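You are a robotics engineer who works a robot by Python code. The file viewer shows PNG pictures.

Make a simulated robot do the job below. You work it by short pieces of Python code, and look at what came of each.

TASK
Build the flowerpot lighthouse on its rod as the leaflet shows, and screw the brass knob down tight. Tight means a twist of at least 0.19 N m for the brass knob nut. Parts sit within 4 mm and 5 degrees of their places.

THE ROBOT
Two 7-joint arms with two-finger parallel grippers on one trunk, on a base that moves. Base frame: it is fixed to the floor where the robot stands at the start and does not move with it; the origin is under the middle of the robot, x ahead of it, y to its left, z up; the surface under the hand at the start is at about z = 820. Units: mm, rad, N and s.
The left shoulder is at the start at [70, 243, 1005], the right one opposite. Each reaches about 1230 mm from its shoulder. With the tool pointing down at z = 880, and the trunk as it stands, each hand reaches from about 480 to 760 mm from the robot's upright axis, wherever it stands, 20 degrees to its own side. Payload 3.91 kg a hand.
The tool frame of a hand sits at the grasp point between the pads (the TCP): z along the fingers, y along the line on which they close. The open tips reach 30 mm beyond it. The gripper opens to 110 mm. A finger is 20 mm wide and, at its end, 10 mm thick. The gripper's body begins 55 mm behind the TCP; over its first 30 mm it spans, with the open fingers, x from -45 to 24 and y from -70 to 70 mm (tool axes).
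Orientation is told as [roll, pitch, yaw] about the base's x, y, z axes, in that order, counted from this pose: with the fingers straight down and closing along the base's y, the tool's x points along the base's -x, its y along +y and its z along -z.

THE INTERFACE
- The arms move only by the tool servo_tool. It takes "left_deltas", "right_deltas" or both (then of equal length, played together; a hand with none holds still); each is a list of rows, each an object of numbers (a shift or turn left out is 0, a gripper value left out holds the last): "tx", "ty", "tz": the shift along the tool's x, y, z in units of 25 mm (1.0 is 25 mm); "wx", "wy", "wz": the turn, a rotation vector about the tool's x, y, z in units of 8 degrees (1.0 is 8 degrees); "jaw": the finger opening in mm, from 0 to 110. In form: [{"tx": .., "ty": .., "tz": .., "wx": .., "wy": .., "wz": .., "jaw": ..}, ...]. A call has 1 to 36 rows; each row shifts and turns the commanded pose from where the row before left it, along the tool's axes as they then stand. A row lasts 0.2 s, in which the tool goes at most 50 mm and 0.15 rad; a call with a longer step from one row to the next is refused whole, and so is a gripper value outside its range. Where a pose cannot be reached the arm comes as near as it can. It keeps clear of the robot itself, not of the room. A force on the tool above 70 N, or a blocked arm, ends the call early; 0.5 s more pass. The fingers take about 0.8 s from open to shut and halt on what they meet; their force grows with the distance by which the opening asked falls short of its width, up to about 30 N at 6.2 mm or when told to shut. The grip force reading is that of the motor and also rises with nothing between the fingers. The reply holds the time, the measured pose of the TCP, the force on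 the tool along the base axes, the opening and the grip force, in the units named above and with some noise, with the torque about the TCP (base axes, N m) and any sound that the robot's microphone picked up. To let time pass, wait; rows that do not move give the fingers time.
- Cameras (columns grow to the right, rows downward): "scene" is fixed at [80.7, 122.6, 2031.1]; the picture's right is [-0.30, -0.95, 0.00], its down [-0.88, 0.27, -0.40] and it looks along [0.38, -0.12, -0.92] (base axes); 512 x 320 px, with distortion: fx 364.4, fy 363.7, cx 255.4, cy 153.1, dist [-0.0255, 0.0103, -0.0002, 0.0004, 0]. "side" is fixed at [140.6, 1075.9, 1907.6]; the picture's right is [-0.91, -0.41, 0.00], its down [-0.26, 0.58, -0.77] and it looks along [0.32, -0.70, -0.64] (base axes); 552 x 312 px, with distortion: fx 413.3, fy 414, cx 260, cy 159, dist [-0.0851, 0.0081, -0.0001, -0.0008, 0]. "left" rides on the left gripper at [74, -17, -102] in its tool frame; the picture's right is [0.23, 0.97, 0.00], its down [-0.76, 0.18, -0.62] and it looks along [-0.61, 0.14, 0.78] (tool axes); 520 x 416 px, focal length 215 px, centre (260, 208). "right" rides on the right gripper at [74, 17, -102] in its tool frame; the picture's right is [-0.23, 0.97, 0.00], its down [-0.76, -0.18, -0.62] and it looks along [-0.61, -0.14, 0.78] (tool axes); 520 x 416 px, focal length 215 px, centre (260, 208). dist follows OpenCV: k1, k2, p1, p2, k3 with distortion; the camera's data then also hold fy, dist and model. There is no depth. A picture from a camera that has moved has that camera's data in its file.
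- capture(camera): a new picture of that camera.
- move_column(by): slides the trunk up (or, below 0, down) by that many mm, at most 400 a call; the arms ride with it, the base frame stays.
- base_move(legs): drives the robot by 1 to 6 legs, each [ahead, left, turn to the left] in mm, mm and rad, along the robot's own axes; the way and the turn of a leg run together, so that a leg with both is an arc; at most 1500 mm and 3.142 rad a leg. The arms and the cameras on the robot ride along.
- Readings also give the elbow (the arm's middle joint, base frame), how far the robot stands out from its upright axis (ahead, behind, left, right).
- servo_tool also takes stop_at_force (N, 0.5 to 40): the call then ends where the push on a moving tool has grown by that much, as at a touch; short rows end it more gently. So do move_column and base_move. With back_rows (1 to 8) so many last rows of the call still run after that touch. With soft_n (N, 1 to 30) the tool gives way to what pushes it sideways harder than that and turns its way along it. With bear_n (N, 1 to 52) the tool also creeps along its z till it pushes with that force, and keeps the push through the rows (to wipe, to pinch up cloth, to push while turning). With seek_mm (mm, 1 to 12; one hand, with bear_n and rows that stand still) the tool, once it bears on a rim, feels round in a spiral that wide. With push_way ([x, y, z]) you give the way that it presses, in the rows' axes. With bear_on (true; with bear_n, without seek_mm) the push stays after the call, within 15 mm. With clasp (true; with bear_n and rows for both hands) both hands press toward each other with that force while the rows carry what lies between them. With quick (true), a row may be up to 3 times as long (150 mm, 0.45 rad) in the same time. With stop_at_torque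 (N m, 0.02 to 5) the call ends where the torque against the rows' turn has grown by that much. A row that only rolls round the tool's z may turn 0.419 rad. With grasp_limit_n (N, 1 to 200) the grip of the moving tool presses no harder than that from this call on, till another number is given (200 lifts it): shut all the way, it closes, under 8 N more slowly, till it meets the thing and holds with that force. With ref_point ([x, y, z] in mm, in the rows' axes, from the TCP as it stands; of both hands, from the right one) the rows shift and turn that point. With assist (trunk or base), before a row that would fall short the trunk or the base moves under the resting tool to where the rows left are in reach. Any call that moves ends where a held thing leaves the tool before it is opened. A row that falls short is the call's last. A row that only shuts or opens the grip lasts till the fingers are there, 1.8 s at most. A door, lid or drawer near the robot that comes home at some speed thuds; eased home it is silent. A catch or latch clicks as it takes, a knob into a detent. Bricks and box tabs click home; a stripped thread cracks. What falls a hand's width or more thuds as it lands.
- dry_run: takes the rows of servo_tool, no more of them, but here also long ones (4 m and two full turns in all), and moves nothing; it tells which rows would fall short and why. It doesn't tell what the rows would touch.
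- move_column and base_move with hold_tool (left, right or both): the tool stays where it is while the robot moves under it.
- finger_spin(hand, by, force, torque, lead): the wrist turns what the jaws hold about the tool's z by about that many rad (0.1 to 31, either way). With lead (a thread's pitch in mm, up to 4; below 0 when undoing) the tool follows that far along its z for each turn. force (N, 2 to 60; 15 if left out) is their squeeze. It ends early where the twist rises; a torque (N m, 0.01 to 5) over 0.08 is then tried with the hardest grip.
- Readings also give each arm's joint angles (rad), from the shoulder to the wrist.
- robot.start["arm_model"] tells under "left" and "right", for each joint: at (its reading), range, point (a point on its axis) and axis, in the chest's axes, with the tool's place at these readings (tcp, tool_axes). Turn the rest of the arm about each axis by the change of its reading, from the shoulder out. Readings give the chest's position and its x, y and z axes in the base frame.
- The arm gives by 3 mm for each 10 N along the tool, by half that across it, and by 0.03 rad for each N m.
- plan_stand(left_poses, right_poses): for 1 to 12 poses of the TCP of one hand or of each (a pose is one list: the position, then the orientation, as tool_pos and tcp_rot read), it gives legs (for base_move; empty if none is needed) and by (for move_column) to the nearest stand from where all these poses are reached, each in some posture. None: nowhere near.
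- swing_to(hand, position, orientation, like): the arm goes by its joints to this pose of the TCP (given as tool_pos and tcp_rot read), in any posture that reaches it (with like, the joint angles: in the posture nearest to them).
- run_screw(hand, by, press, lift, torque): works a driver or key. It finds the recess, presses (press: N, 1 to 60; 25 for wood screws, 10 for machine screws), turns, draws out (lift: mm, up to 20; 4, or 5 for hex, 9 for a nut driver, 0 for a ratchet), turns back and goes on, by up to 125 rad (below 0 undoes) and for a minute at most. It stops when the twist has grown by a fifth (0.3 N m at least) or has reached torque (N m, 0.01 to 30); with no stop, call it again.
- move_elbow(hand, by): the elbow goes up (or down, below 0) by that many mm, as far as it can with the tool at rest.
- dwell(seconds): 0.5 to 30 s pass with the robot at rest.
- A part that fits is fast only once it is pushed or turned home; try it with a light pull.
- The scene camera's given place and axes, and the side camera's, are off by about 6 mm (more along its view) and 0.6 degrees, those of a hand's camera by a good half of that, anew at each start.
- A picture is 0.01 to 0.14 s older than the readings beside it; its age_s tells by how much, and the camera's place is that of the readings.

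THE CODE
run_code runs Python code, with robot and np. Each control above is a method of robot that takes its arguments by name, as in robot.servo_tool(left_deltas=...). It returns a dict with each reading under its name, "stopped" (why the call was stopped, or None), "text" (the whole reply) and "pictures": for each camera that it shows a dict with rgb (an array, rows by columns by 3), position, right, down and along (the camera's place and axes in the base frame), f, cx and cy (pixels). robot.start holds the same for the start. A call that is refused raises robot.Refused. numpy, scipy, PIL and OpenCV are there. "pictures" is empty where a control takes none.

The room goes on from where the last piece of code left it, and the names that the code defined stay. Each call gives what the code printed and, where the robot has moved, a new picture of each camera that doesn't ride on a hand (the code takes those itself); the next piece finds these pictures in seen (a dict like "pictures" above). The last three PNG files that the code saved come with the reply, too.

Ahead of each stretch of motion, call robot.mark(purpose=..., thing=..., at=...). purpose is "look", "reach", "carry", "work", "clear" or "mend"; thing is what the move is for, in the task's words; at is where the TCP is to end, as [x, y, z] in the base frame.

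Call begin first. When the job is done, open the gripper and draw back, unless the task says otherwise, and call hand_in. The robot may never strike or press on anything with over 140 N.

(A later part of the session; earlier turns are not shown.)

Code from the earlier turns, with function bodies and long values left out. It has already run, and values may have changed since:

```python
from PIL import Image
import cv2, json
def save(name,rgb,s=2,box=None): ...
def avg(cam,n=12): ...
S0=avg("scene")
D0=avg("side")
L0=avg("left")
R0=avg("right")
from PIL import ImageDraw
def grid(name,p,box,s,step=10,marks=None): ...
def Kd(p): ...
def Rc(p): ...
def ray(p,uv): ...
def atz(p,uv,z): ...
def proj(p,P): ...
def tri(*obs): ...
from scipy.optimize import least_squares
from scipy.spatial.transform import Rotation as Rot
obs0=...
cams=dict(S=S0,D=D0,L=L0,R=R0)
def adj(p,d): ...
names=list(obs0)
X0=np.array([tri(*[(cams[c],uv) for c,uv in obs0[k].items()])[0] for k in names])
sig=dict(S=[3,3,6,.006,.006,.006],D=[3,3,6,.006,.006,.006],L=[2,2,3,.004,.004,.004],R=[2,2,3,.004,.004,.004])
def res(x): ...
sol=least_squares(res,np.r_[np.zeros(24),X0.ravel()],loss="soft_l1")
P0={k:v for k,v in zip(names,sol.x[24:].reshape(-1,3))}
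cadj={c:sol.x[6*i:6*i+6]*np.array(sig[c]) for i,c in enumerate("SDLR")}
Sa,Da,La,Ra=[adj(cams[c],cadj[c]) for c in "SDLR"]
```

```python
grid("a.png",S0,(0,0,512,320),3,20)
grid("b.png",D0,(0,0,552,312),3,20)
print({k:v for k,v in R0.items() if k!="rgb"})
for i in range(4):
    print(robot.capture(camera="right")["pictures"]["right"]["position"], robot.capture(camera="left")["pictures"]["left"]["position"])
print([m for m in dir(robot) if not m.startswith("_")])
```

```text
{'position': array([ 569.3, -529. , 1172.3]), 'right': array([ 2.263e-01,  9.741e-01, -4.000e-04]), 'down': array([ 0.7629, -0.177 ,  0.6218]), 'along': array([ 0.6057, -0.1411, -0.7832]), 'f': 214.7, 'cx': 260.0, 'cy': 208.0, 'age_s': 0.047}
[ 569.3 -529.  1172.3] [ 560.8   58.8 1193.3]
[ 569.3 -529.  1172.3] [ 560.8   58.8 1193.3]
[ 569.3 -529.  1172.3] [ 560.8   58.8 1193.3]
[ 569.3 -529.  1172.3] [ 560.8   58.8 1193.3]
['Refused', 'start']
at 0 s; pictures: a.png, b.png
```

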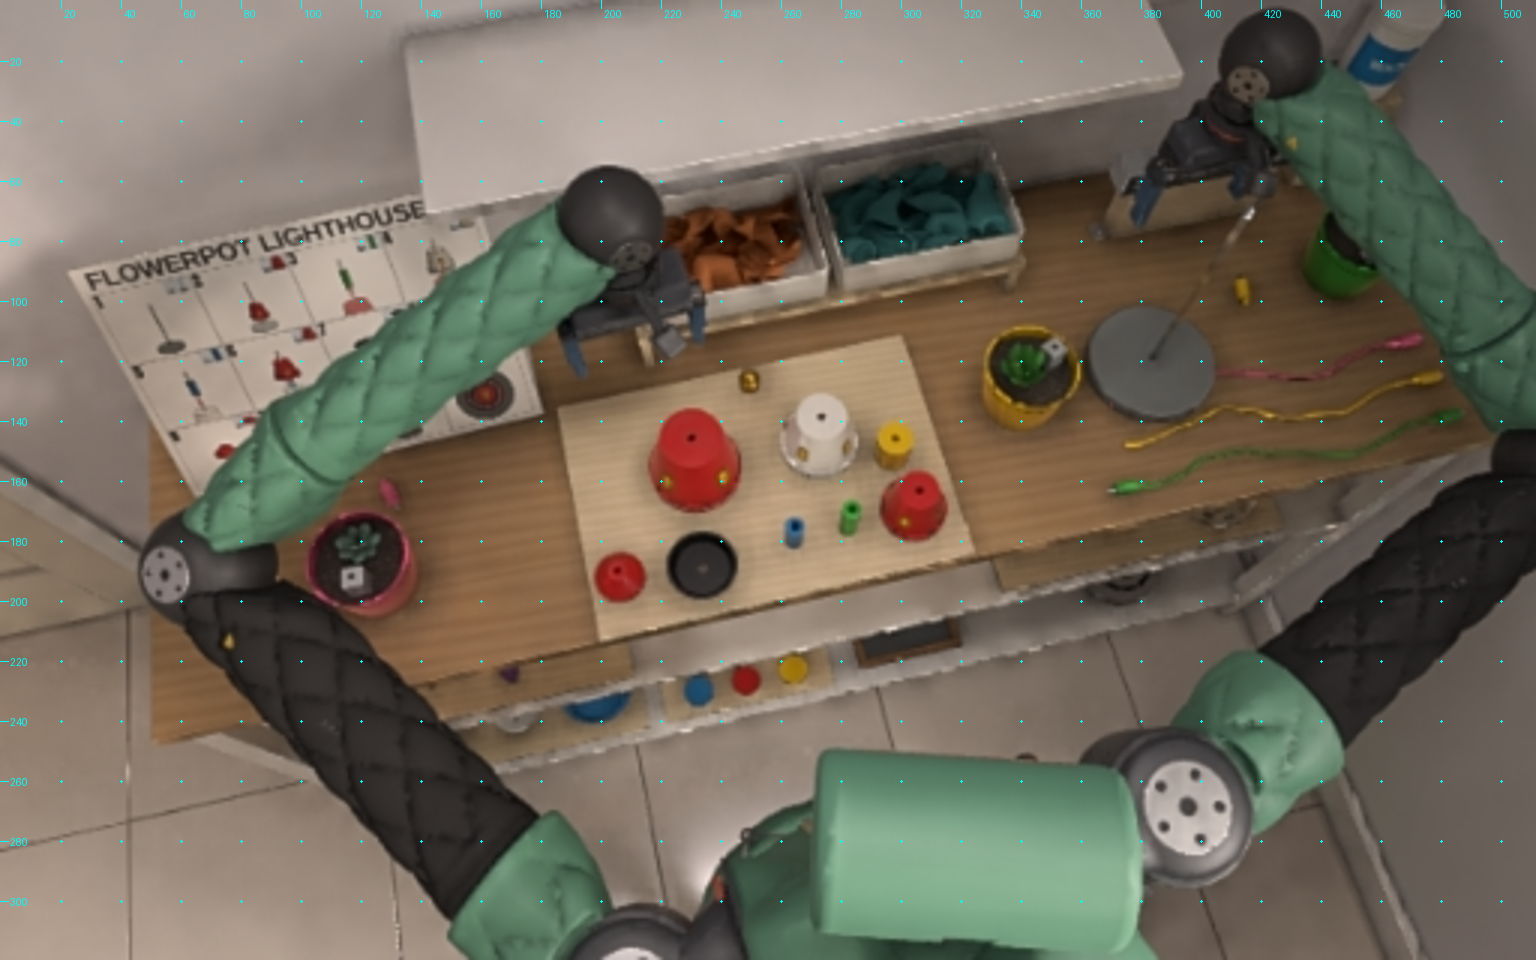

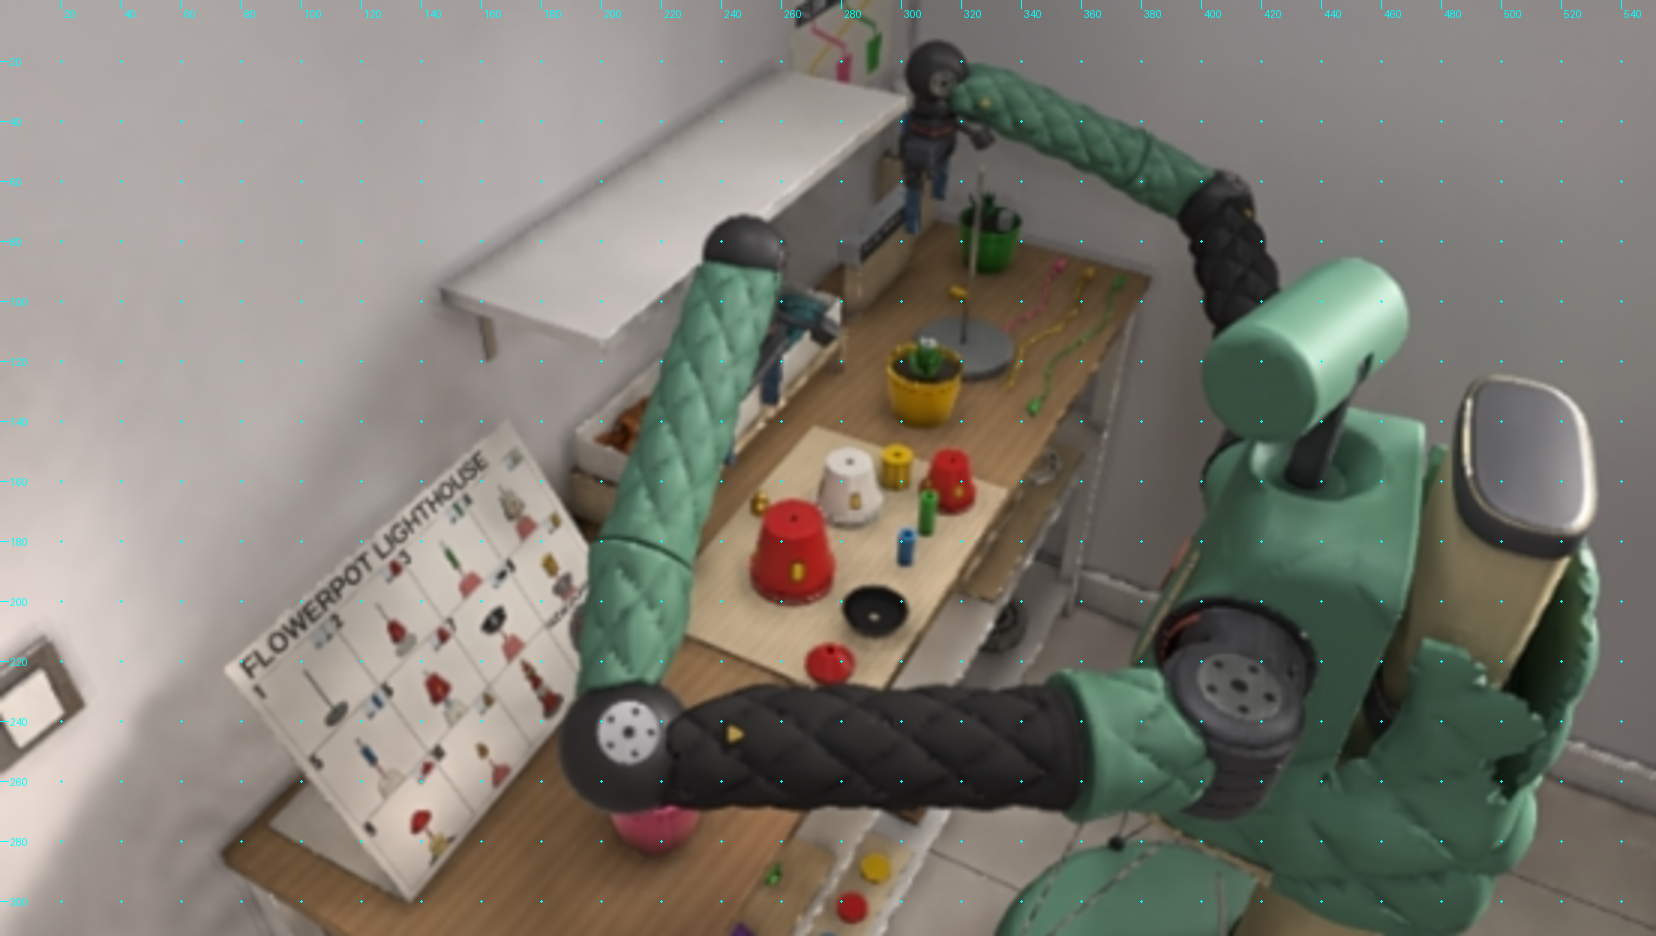

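```python
print("shelf FL",tri((Sa,(141,70)),(Da,(201,113))))
print("shelf BL",tri((Sa,(135,12)),(Da,(147,97))))
print("shelf FR",tri((Sa,(394,24)),(Da,(303,32))))
zt=826
for n,uv in dict(benchNR=(383.5,92),benchFR=(311,73),benchFL=(74,284)).items(): print(n,atz(Da,uv,zt).round())
for n,uv in dict(benchNL=(52,247),benchmid=(327,185),benchR=(495,147)).items(): print(n,atz(Sa,uv,zt).round())
print("wall floor", atz(Sa,(420,205),0).round(), atz(Sa,(465,318),0).round(), atz(Da,(362,200),0).round(), atz(Da,(550,262),0).round())
print("yellow plant pot top",tri((Sa,(343.5,122.5)),(Da,(308,121))), "sensor",tri((Sa,(351,115)),(Da,(309,113.5))))
print("green pot base",atz(Da,(329,85),zt))
print("pink pot",atz(Sa,(120,186),zt+90))
print("leaflet",tri((Sa,(22.5,90)),(Da,(75,223))), atz(Sa,(181,138),zt), atz(Da,(137,300),zt))
print("bin",tri((Sa,(340.5,76)),(Da,(280.5,100))))
def circ(c,r,z,n=48):
    a=np.linspace(0,2*np.pi,n,endpoint=False); return np.c_[c[0]+r*np.cos(a),c[1]+r*np.sin(a),np.full(n,z)]
zb=833.7
dims=dict(big=[(36,P0["big"][2]),(50,zb),(50,zb+14)],white=[(28,P0["white"][2]),(44,zb),(44,zb+12)],small=[(22,P0["small"][2]),(37,zb),(37,zb+10)],
 yellow=[(20,P0["yellow"][2]),(20,zb)],green=[(10,P0["green"][2]),(10,zb)],blue=[(10,P0["blue"][2]),(10,zb)],dish=[(40,zb+16),(32,zb)],roof=[(8,P0["roof"][2]),(29,zb)],knob=[(12,zb+10)],rodb=[(75,P0["rodb"][2])])
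M=np.vstack([circ(P0[k],r,z) for k,v in dims.items() for r,z in v])
grid("a.png",S0,(180,105,330,220),9,marks=proj(Sa,M))
grid("b.png",D0,(220,130,345,240),10,marks=proj(Da,M))
grid("c.png",L0,(20,0,400,200),4,20,marks=proj(La,M))
```

```text
shelf FL (array([ 717.75708351,  225.22058549, 1255.45716712]), [array([0.2, 0.5]), array([-0.3, -0.3])])
shelf BL (array([ 927.85981112,  205.25125119, 1247.7870552 ]), [array([0.2, 0.6]), array([-0.4, -0.4])])
shelf FR (array([ 652.5994692 , -465.17580223, 1259.36112781]), [array([0.1, 0.7]), array([-0.4, -0.4])])
benchNR [ 332. -911.  826.]
benchFR [ 747. -947.  826.]
benchFL [958. 659. 826.]
benchNL [469. 693. 826.]
benchmid [ 391. -242.  826.]
benchR [ 336. -886.  826.]
wall floor [ 325. -955.    0.] [-282. -891.    0.] [ 325. -949.    0.] [-824. -899.    0.]
yellow plant pot top (array([ 565.01406441, -358.42262901,  912.40935629]), [array([-0.1, -0.3]), array([0.2, 0.1])]) sensor (array([ 573.03741932, -385.41789808,  933.8067614 ]), [array([0. , 0.2]), array([-0.1, -0.1])])
green pot base [ 614.99530541 -858.04523909  826.        ]
pink pot [570.16093841 420.50399716 916.        ]
leaflet (array([ 899.14199783,  612.01765869, 1085.38391456]), [array([0.2, 0.3]), array([-0.3, -0.2])]) [725.62111137 199.15419124 826.        ] [747.30382857 618.95053088 826.        ]
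bin (array([ 717.08236026, -403.74970937,  956.88854298]), [array([0.2, 0.9]), array([-0.6, -0.5])])
at 0 s; pictures: a.png, b.png, c.png
```

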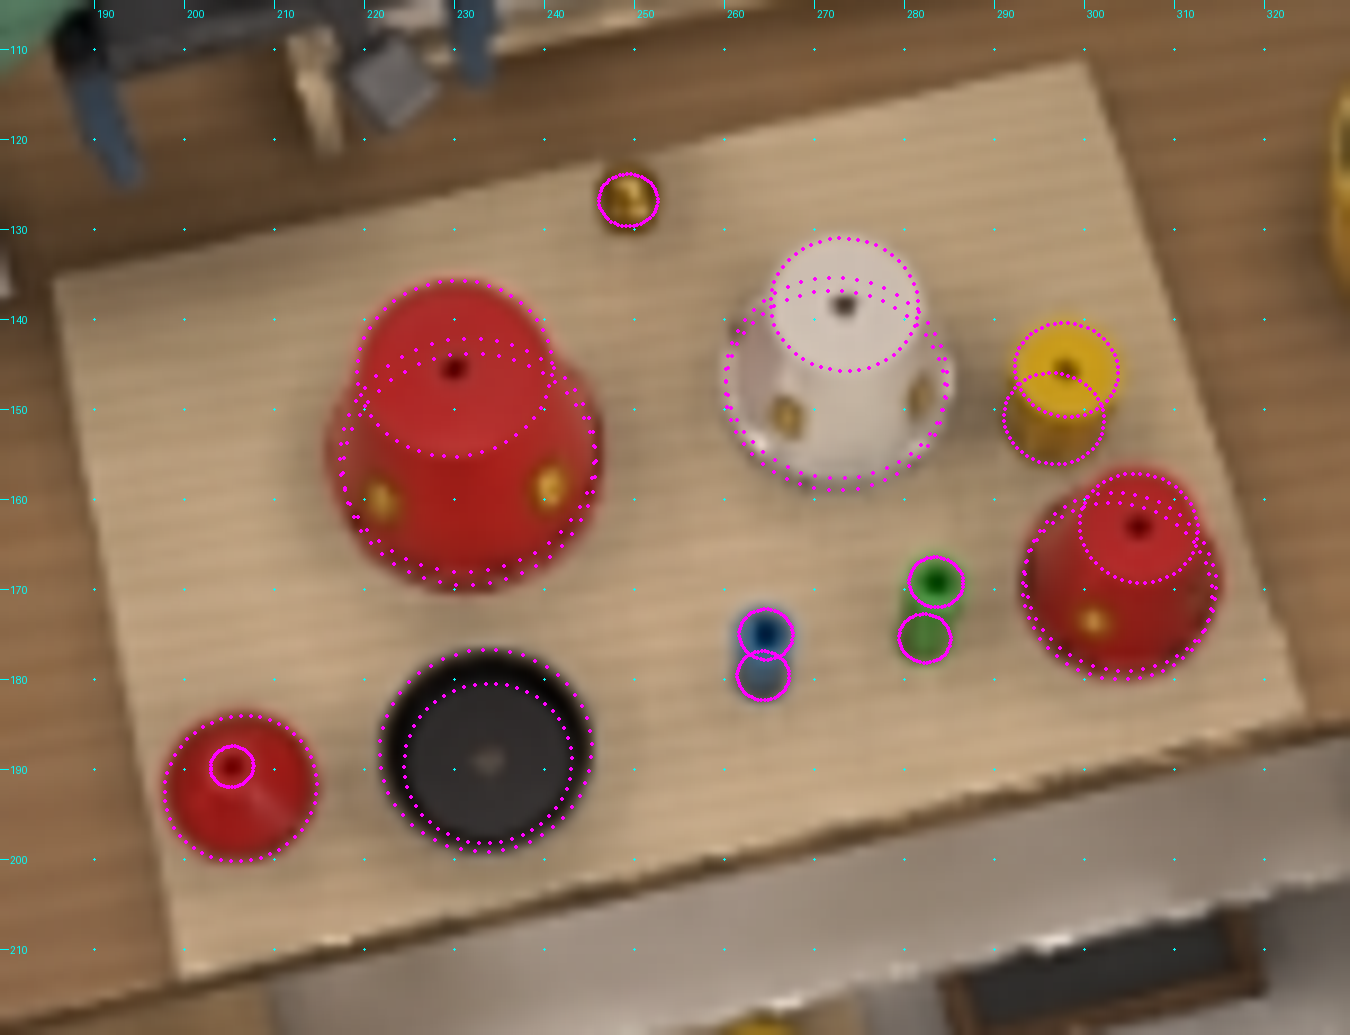

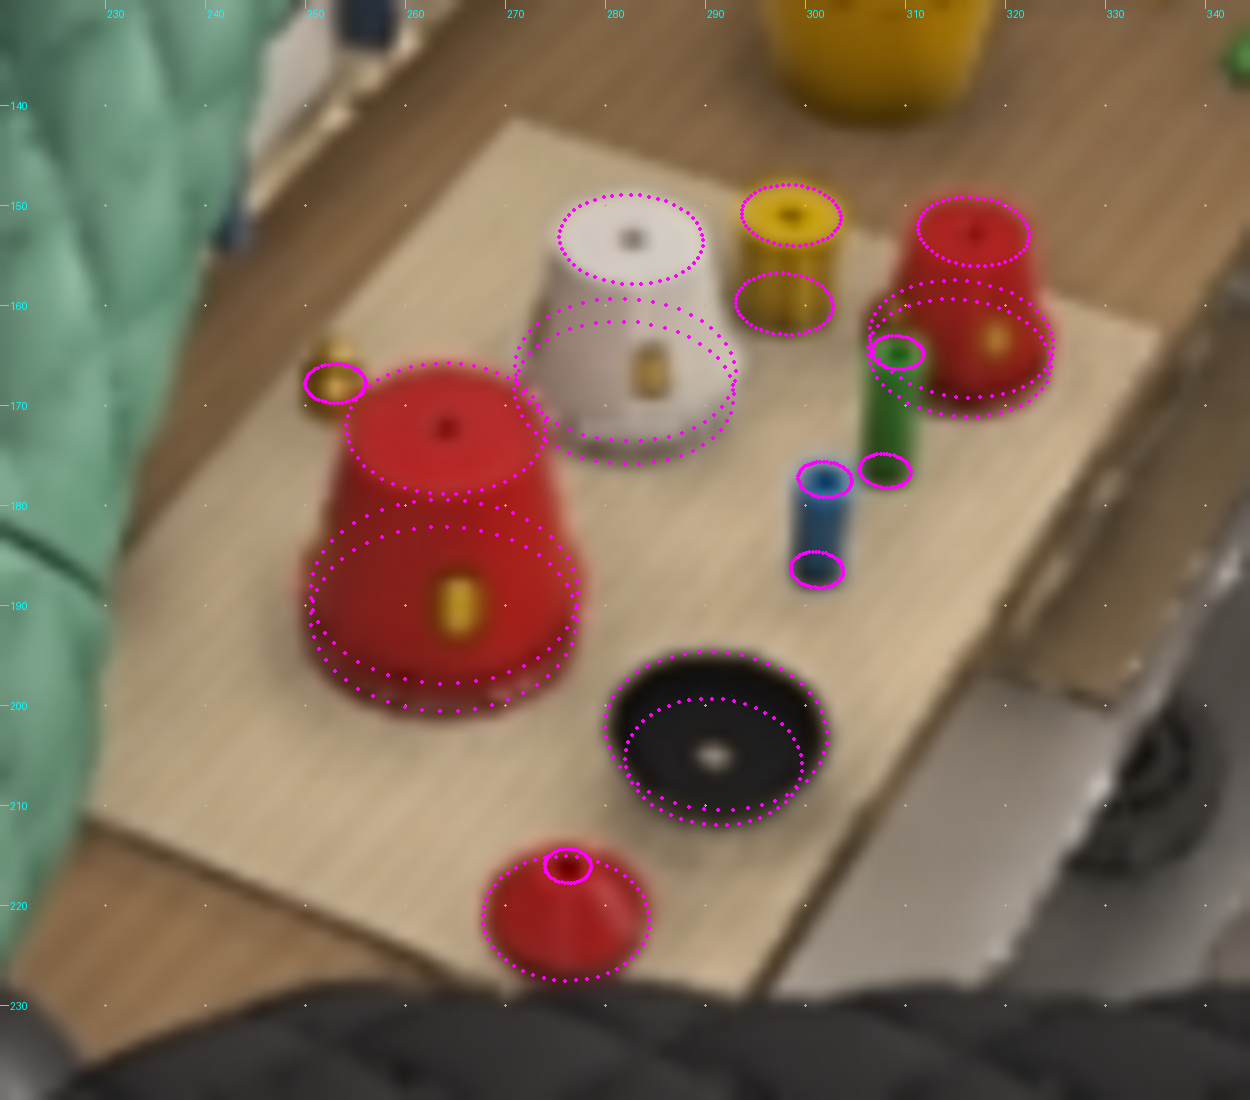

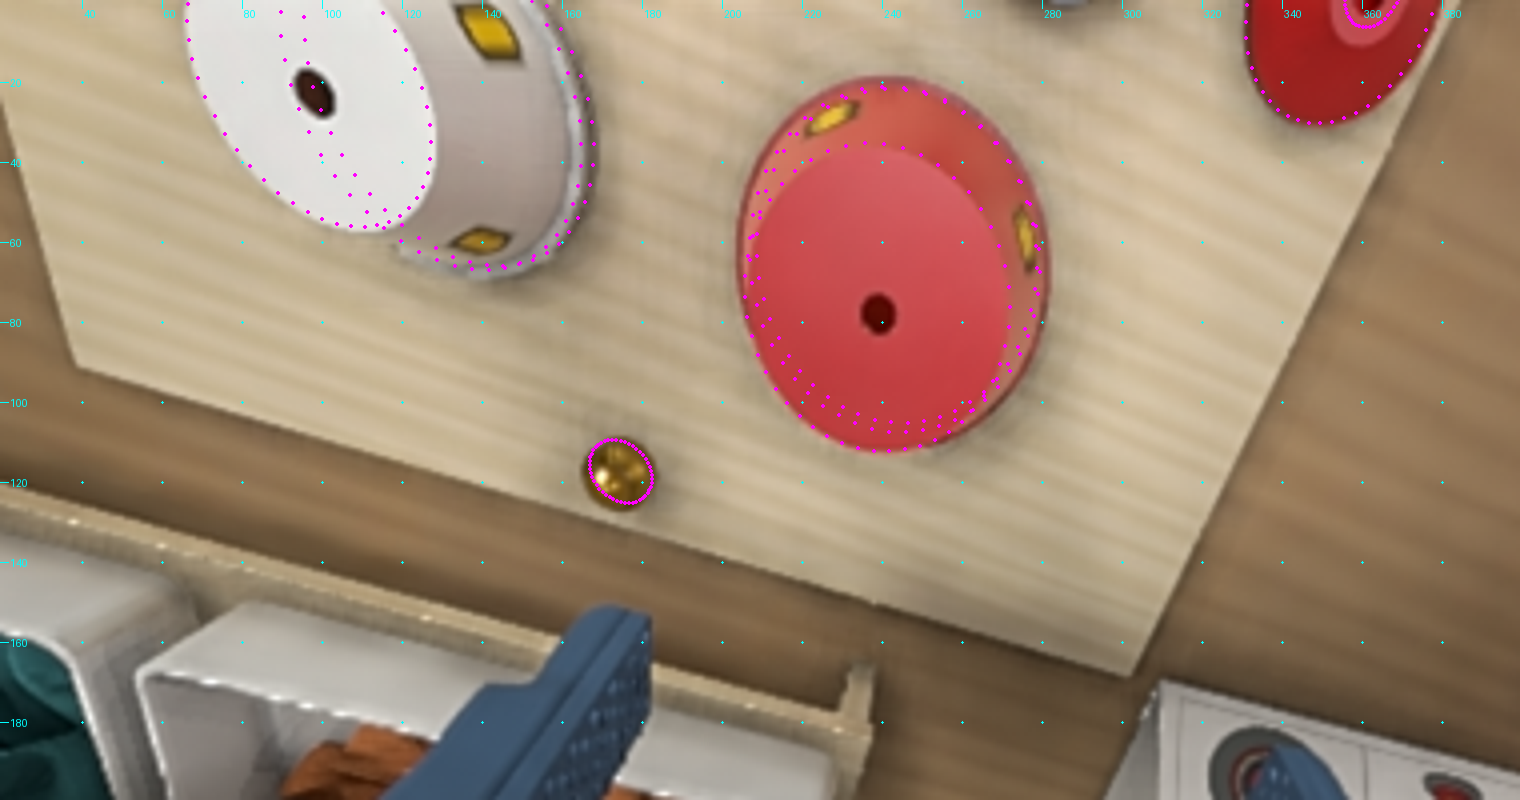

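```python
R0m=np.diag([-1.,1,-1])
def rpy2R(rpy): return Rot.from_euler("xyz",rpy).as_matrix()@R0m
def R2rpy(Rm): return Rot.from_matrix(Rm@R0m.T).as_euler("xyz")
def ori(psi,th,up=True):
    # tool z: azimuth psi, th from straight down (deg); camera on the upper side if up
    p,t=np.radians([psi,th]); h=np.array([np.cos(p),np.sin(p),0]); Z=np.array([0,0,1.])
    z=h*np.sin(t)-Z*np.cos(t); x=h*np.cos(t)+Z*np.sin(t)
    if not up: x=-x
    return np.c_[x,np.cross(z,x),z]
last=dict(robot.start)
def pose(hand,r=None):
    r=r or last; return np.array(r[hand+"_tool_pos"],float),rpy2R(r[hand+"_tcp_rot"])
def torows(p0,Ra_,seq):
    rows=[];p,Rm=p0,Ra_
    for s in seq:
        q,Q=s[0],s[1]
        d=Rm.T@(q-p)/25; w=Rot.from_matrix(Rm.T@Q).as_rotvec()/np.radians(8)
        row=dict(tx=float(d[0]),ty=float(d[1]),tz=float(d[2]),wx=float(w[0]),wy=float(w[1]),wz=float(w[2]))
        if len(s)>2 and s[2] is not None: row["jaw"]=float(s[2])
        rows.append(row);p,Rm=q,Q
    return rows
from scipy.spatial.transform import Slerp
def path(wps,v=38,w=0.125,n=None,blend=30,ease=True):
    # wps: list of (pos,R); corners rounded; returns list of (pos,R) per row
    P=[];Q=[]
    for (a,A),(b,B) in zip(wps[:-1],wps[1:]):
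        a=np.array(a,float);b=np.array(b,float)
        rv=Rot.from_matrix(A.T@B).as_rotvec(); m=max(2,int(max(np.linalg.norm(b-a),np.linalg.norm(rv)*v/w)))
        for t in np.arange(m)/m: P.append(a+(b-a)*t);Q.append(A@Rot.from_rotvec(rv*t).as_matrix())
    P.append(np.array(wps[-1][0],float));Q.append(wps[-1][1]);P=np.array(P);N=len(P)
    Ps=P.copy()
    for i in range(N):
        k=min(blend,i,N-1-i); Ps[i]=P[i-k:i+k+1].mean(0)
    if n is None: n=max(1,int(np.ceil((N-1)/v+(1.5 if ease else 0))))
    if ease and n>=4:
        sp=np.ones(n); sp[0]=sp[-1]=0.45; sp[1]=min(sp[1],0.85); sp[-2]=min(sp[-2],0.8)
    else: sp=np.ones(n)
    u=np.cumsum(sp)/sp.sum()*(N-1); out=[]
    for x in u:
        i=min(int(x),N-2);f=x-i
        out.append((Ps[i]*(1-f)+Ps[i+1]*f,Q[i]@Rot.from_rotvec(Rot.from_matrix(Q[i].T@Q[i+1]).as_rotvec()*f).as_matrix()))
    out[-1]=(P[-1],Q[-1])
    return out
AM=robot.start["arm_model"]
def fk(hand,q,chest=None,axes=None):
    m=AM[hand];Rm=np.eye(3);t=np.zeros(3);pts=[]
    for i in range(7):
        a=np.array(m["axis"][i]);a=a/np.linalg.norm(a);c=np.array(m["point"][i]);pts.append(Rm@c+t)
        Ri=Rot.from_rotvec(a*(q[i]-m["at"][i])).as_matrix(); t=Rm@(c-Ri@c)+t;Rm=Rm@Ri
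    C=np.array(last["chest position"] if chest is None else chest,float);A=np.array(last["chest axes"] if axes is None else axes,float).T
    return C+A@(Rm@np.array(m["tcp"])+t),A@Rm@np.array(m["tool_axes"]).T,np.array([C+A@p for p in pts])
print(fk("right",last["right_joint angles"]))
pl,Rl=pose("left");pr,Rr=pose("right")
sl=path([(pl,Rl),(np.array([590,130,1080.]),ori(0,8,False)),(np.array([640,400,1010.]),ori(-5,38,False))])
sr=path([(pr,Rr),(pr+[0,-6,35],Rr),(pr+[-50,-14,48],Rr)],n=len(sl),blend=10)
print(len(sl))
d=robot.dry_run(left_deltas=torows(pl,Rl,sl),right_deltas=torows(pr,Rr,sr)); print(d)
```

```text
(array([ 634.01857963, -542.16026956, 1077.73024797]), array([[-1.00001903, -0.00115116,  0.00926626],
       [-0.00107239,  1.00001226, -0.00264481],
       [-0.0092633 , -0.0026549 , -1.00003253]]), array([[  70.51445   , -155.50476   , 1004.94857   ],
       [  70.51618568, -242.10532   , 1004.90608971],
       [ 111.40431071, -398.99156587, 1011.67660026],
       [ 238.66779228, -755.87967013, 1044.65863677],
       [ 376.50480416, -709.25308165, 1120.2423032 ],
       [ 632.27907503, -541.6078164 , 1267.75540674],
       [ 632.71419602, -541.77831069, 1212.74855324]]))
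11
{'stopped': None, 'text': 'every row is in reach', 'every row is in reach': '', 'pictures': {}}
at 0 s; pictures: scene, side
```

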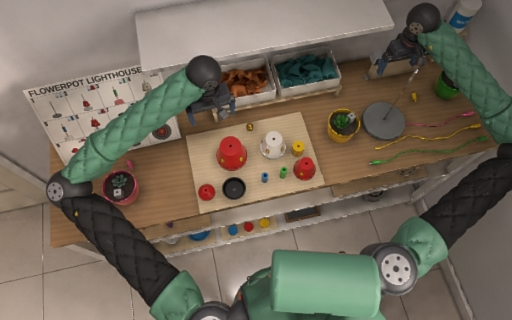

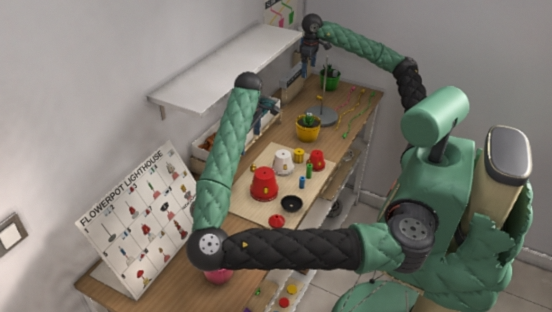

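```python
LOG=[]
def show(r,hand="right"):
    print("t",r.get("clock"),"stopped:",r["stopped"])
    for h in ([hand] if hand!="both" else ["left","right"]):
        print(h,{k[len(h)+1:]:v for k,v in r.items() if k.startswith(h+"_")})
    ex={k:v for k,v in r.items() if not k.startswith(("left_","right_")) and k not in("text","pictures","stopped","clock","chest axes","stands out","trunk travel left (down, up)")}
    print(ex)
def do(fn,show_=True,hand_="right",**kw):
    global last
    r=getattr(robot,fn)(**kw); last={**last,**r}; LOG.append((fn,r))
    if show_: show(r,hand_)
    return r
sl=path([(pl,Rl),(np.array([600,120,1088.]),ori(0,5,False)),(np.array([615,230,1060.]),ori(-2,18,False))])
sr=path([(pr,Rr),(pr+[0,-6,35],Rr),(pr+[-50,-14,50],Rr)],n=len(sl),blend=10)
robot.mark(purpose="clear",thing="rod and parts (hands out from over them)",at=[float(x) for x in sr[-1][0]])
r=do("servo_tool",hand_="both",left_deltas=torows(pl,Rl,sl),right_deltas=torows(pr,Rr,sr))
print(r["text"])
V={}
def snap(name,cam="right",n=6):
    p=avg(cam,n); p["tool"]=pose(cam); V[name]=p; return p
snap("r1");snap("l1","left")
grid("a.png",V["r1"],(0,0,520,416),2.5,20)
save("b.png",V["l1"]["rgb"][::-1,::-1],2.5)
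```

```text
t 2.4 stopped: None
left {'tool_pos': [612.3, 231.2, 1059.4], 'tcp_rot': [0.002, -0.319, -0.036], 'force': [-0.5, -0.2, -0.1], 'ft_torque': [-0.01, 0.0, -0.01], 'gripper_width': 110.0, 'finger_force': 0.1, 'joint angles': [1.829, 1.011, -1.326, 2.218, 1.658, -1.731, 1.176], 'elbow': [374.8, 681.8, 1094.5]}
right {'tool_pos': [591.5, -557.5, 1122.5], 'tcp_rot': [0.002, 0.001, 0.0], 'force': [-1.1, -0.3, 0.2], 'ft_torque': [-0.01, 0.01, 0.02], 'gripper_width': 109.9, 'finger_force': 0.0, 'joint angles': [2.208, 1.368, -1.672, 1.873, -1.278, 2.023, -2.578], 'elbow': [185.3, -766.4, 1084.6]}
{"left joints allow a turn about the tool's z of": [4.189, -1.745], "right joints allow a turn about the tool's z of": [5.585, -0.349], 'robot x, y, heading': [0.9, -0.5, -0.001], 'chest position': [7.7, -1.5, 1003.1]}
clock: 2.4
left_tool_pos: [612.3, 231.2, 1059.4]
left_tcp_rot: [0.002, -0.319, -0.036]
left_force: [-0.5, -0.2, -0.1]
left_ft_torque: [-0.01, 0.0, -0.01]
left_gripper_width: 110.0
left_finger_force: 0.1
left_joint angles: [1.829, 1.011, -1.326, 2.218, 1.658, -1.731, 1.176]
left_elbow: [374.8, 681.8, 1094.5]
right_tool_pos: [591.5, -557.5, 1122.5]
right_tcp_rot: [0.002, 0.001, 0.0]
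right_force: [-1.1, -0.3, 0.2]
right_ft_torque: [-0.01, 0.01, 0.02]
right_gripper_width: 109.9
right_finger_force: 0.0
right_joint angles: [2.208, 1.368, -1.672, 1.873, -1.278, 2.023, -2.578]
right_elbow: [185.3, -766.4, 1084.6]
left joints allow a turn about the tool's z of: [4.189, -1.745]
right joints allow a turn about the tool's z of: [5.585, -0.349]
trunk travel left (down, up): [-450.0, 490.0]
robot x, y, heading: [0.9, -0.5, -0.001]
stands out: [657.0, 270.0, 764.0, 848.0]
chest position: [7.7, -1.5, 1003.1]
chest axes: [[1.0, 0.0001, -0.0069], [0.0, 1.0, 0.0015], [0.0069, -0.0015, 1.0]]
at 2 s; pictures: scene, side, a.png, b.png
```

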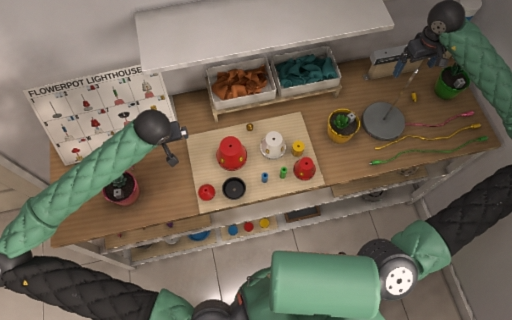

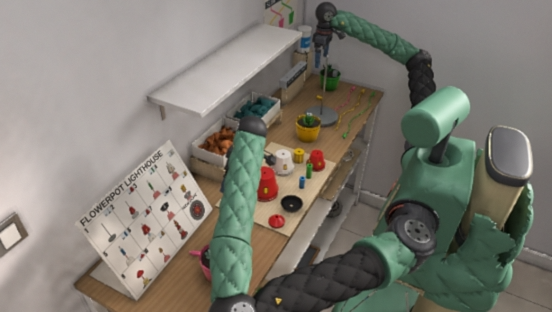

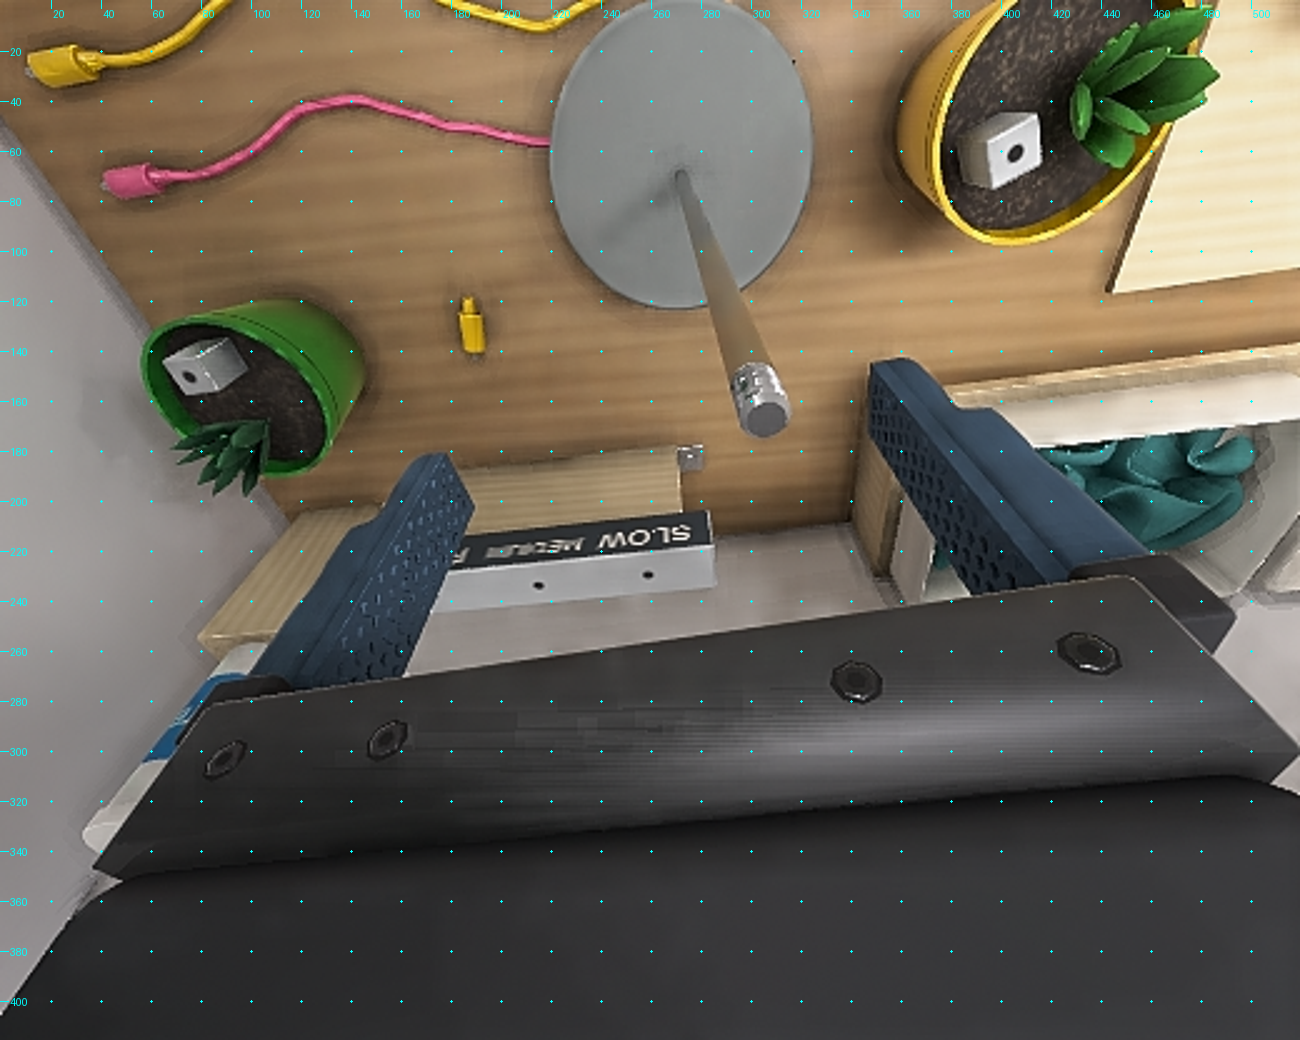

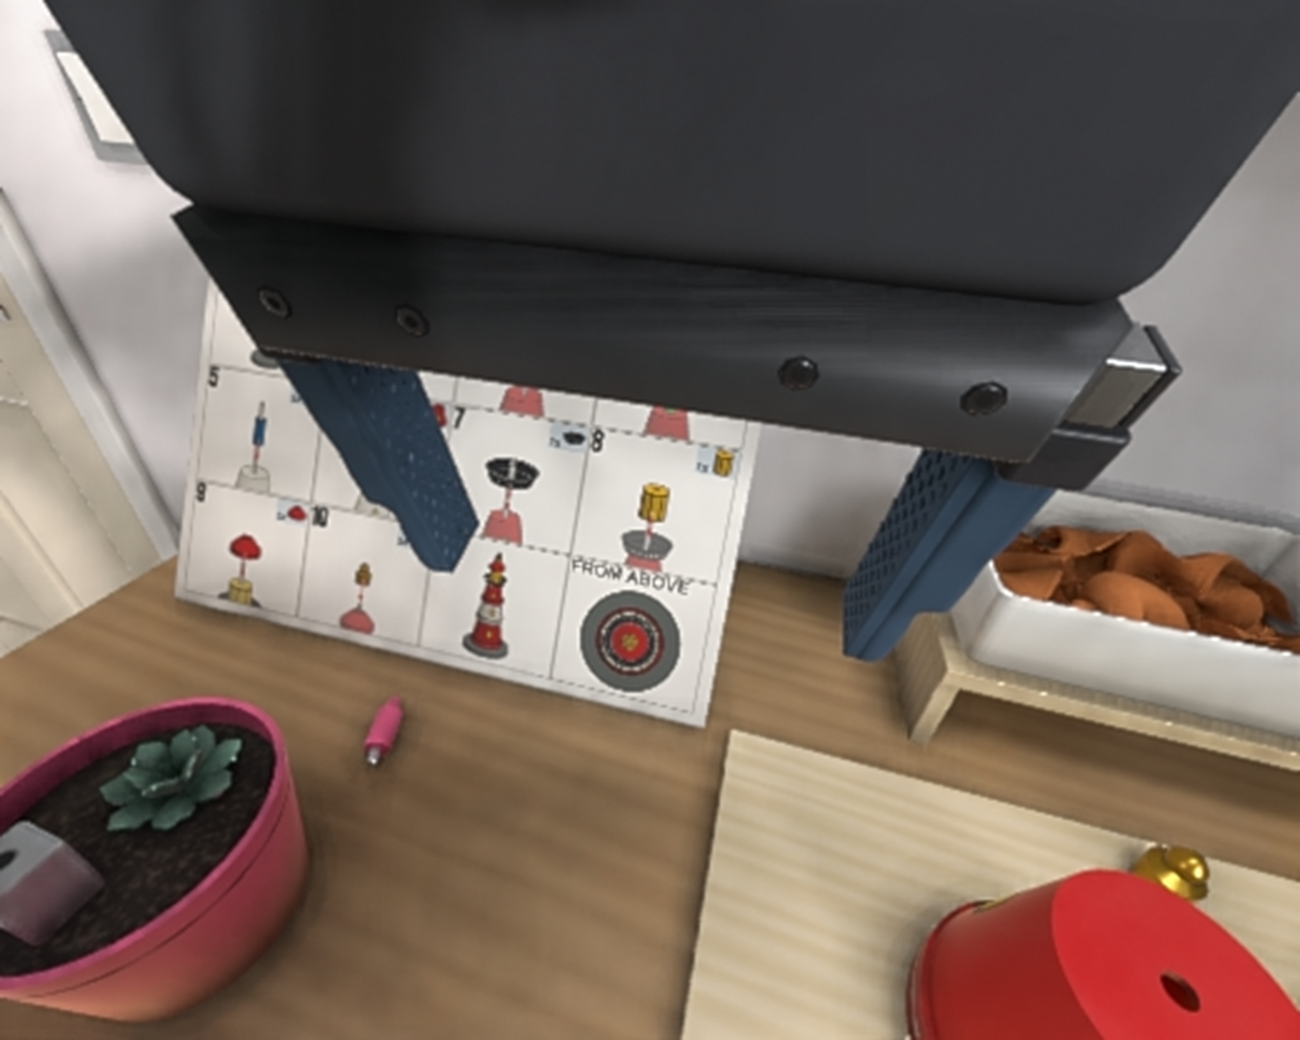

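```python
pl,Rl=pose("left")
sl=path([(pl,Rl),(np.array([700,410,1020.]),ori(0,38,False))])
robot.mark(purpose="look",thing="leaflet",at=[700,410,1020])
r=do("servo_tool",hand_="both",left_deltas=torows(pl,Rl,sl))
snap("l2","left",10)
save("a.png",V["l2"]["rgb"][::-1,::-1],4,(60,140,460,400))
```

```text
t 4.7 stopped: None
left {'tool_pos': [699.5, 409.5, 1020.6], 'tcp_rot': [-0.003, -0.658, 0.003], 'force': [-0.7, -0.1, -0.2], 'ft_torque': [0.01, 0.01, -0.04], 'gripper_width': 110.0, 'finger_force': 0.1, 'joint angles': [1.719, 1.312, -1.372, 2.154, 1.295, -1.389, 0.853], 'elbow': [240.2, 755.8, 1036.4]}
right {'tool_pos': [590.8, -557.3, 1122.0], 'tcp_rot': [0.002, 0.001, 0.0], 'force': [1.3, -0.3, 0.1], 'ft_torque': [0.0, 0.0, -0.01], 'gripper_width': 109.9, 'finger_force': 0.0, 'joint angles': [2.236, 1.367, -1.705, 1.869, -1.274, 2.018, -2.58], 'elbow': [186.3, -766.3, 1090.8]}
{"left joints allow a turn about the tool's z of": [3.84, -2.094], 'robot x, y, heading': [0.9, -0.5, -0.001], 'chest position': [6.2, 0.2, 1003.9]}
at 5 s; pictures: scene, side, a.png
```

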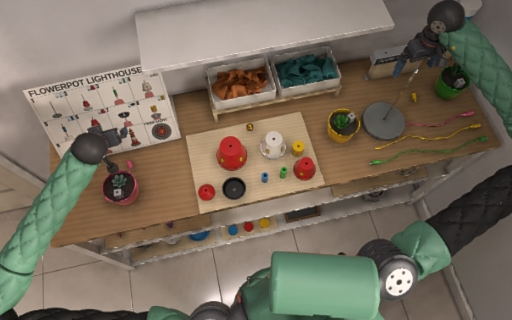

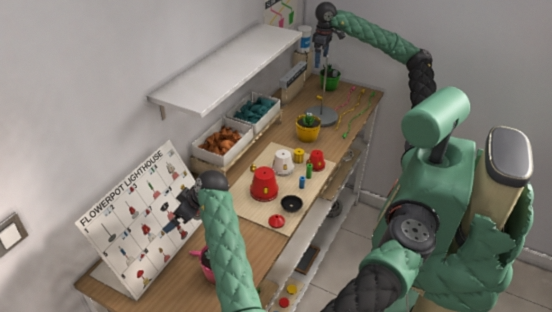

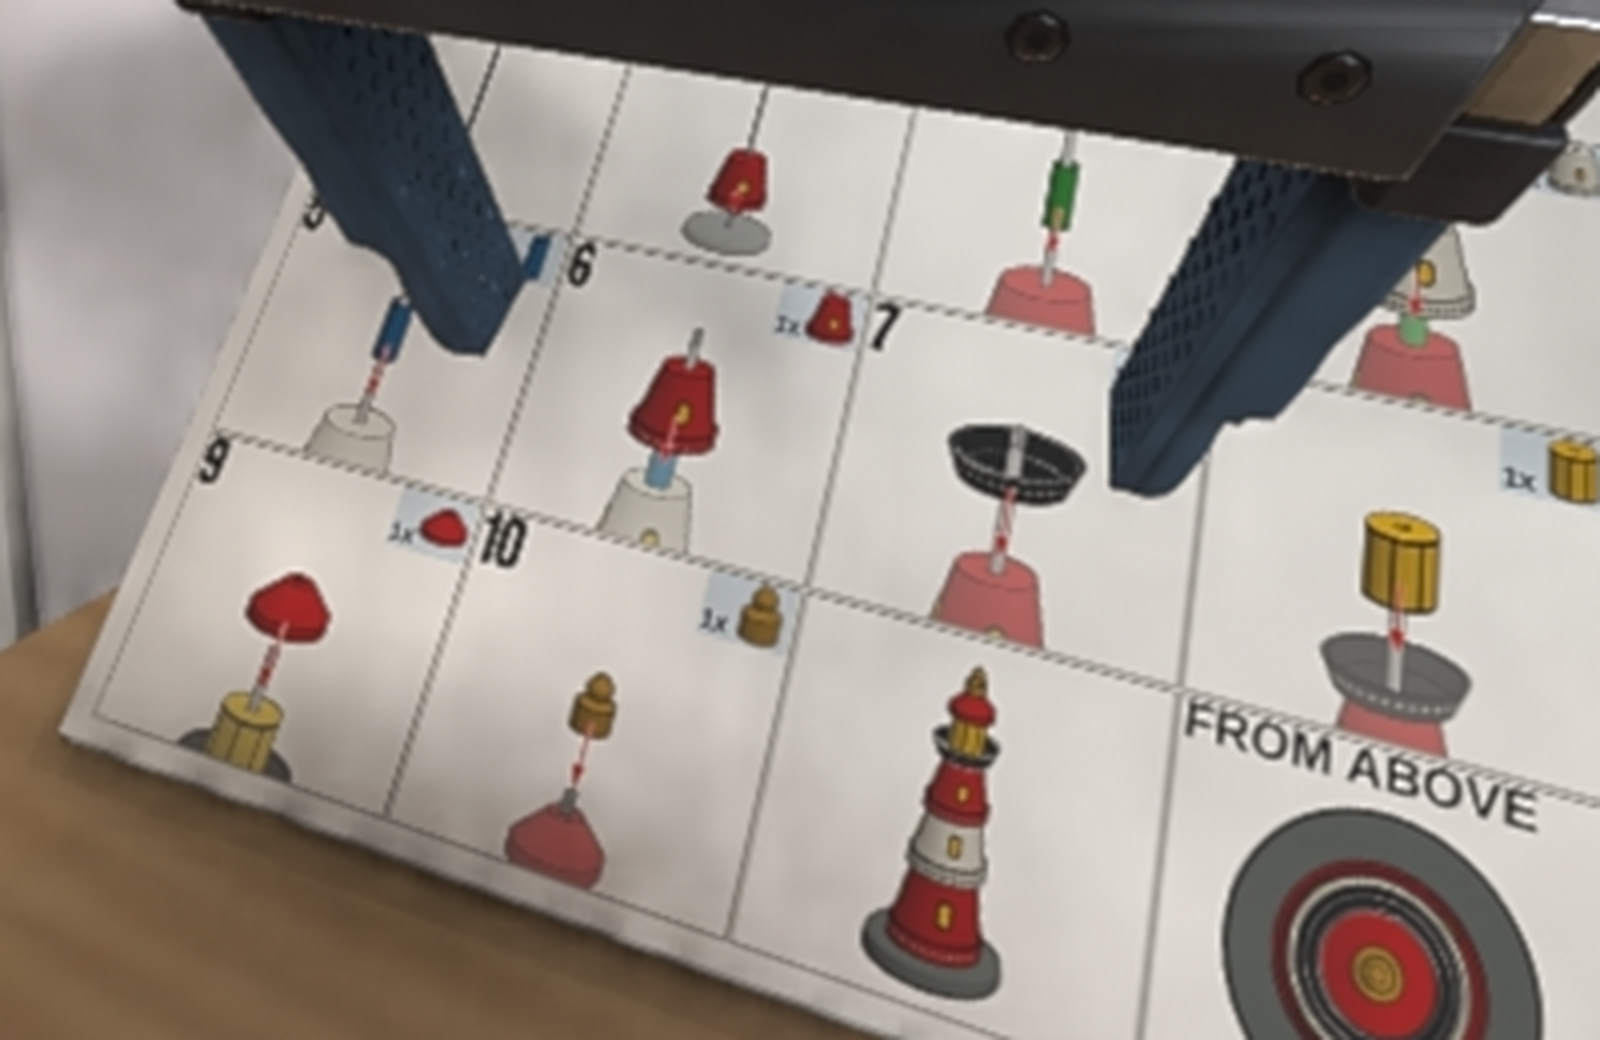

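```python
def ik_step(hand,q,p,Rm,chest,axes=np.eye(3),it=12,W=None):
    q=np.array(q,float);rg=np.array(AM[hand]["range"])
    for _ in range(it):
        p0,R0_,pts=fk(hand,q,chest,axes)
        e=np.r_[(p-p0)/300,Rot.from_matrix(Rm@R0_.T).as_rotvec()]
        if np.linalg.norm(e)<1e-4: break
        J=np.zeros((6,7))
        for i in range(7):
            qq=q.copy();qq[i]+=1e-4;p1,R1,_=fk(hand,qq,chest,axes)
            J[:,i]=np.r_[(p1-p0)/300,Rot.from_matrix(R1@R0_.T).as_rotvec()]/1e-4
        free=np.ones(7,bool)
        for k in range(3):
            Jf=J*free; dq=Jf.T@np.linalg.solve(Jf@Jf.T+1e-4*np.eye(6),e)
            bad=((q+dq>rg[:,1])&(dq>0)&(q>rg[:,1]-1e-3))|((q+dq<rg[:,0])&(dq<0)&(q<rg[:,0]+1e-3))
            if not bad.any(): break
            free&=~bad
        q=np.clip(q+dq*min(1,0.2/np.abs(dq).max()),rg[:,0],rg[:,1])
    p0,R0_,pts=fk(hand,q,chest,axes)
    return q,np.linalg.norm(p-p0),pts
q=np.array(robot.start["left_joint angles"]); C=np.array([15,-2,1000.])
for s in path([pose("left",robot.start),(np.array([600,120,1088.]),ori(0,5,False)),(np.array([615,230,1060.]),ori(-2,18,False)),(np.array([700,410,1020.]),ori(0,38,False))]):
    q,e,pts=ik_step("left",q,s[0],s[1],C)
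print(q.round(2),e,pts[3].round(), last["left_joint angles"])
# windows: intersect rays with cones
def oncone(p,uv,c,ztop,rtop,slope):
    v=ray(p,uv);o=p["position"];ts=np.arange(50,2000,0.2);P=o+ts[:,None]*v
    f=np.hypot(P[:,0]-c[0],P[:,1]-c[1])-(rtop+slope*(ztop-P[:,2])); i=np.argmax((f<0)&(P[:,2]<ztop))
    return np.degrees(np.arctan2(P[i,1]-c[1],P[i,0]-c[0])).round(1),(P[i,2]-zb).round(1)
for k,rt,sl_,ob in [("big",36,0.15,[(Sa,(222,160.2)),(Sa,(240.7,158.5)),(Da,(265.3,190)),(La,(227.3,29)),(La,(275.7,59))]),
  ("white",28,0.18,[(Sa,(267,150.8)),(Sa,(281.7,149)),(Da,(284.6,166.6)),(La,(141.7,7.2)),(La,(139.7,59.7))]),
  ("small",22.5,0.19,[(Sa,(301,173.6)),(Da,(319.1,163.5))])]:
    print(k,[oncone(p,uv,P0[k],P0[k][2],rt,sl_) for p,uv in ob])
```

```text
[ 1.39  1.27 -1.01  2.15  1.25 -1.49  0.83] 0.00010166541368846076 [265. 751. 987.] [1.719, 1.312, -1.372, 2.154, 1.295, -1.389, 0.853]
big [(np.float64(119.0), np.float64(42.0)), (np.float64(-145.9), np.float64(44.5)), (np.float64(120.4), np.float64(46.5)), (np.float64(-146.1), np.float64(34.1)), (np.float64(119.6), np.float64(34.8))]
white [(np.float64(126.2), np.float64(37.0)), (np.float64(-139.0), np.float64(30.7)), (np.float64(127.2), np.float64(39.4)), (np.float64(127.9), np.float64(36.8)), (np.float64(31.3), np.float64(33.2))]
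small [(np.float64(132.3), np.float64(31.5)), (np.float64(132.7), np.float64(31.6))]
at 5 s; pictures: none, as the robot has not moved
```

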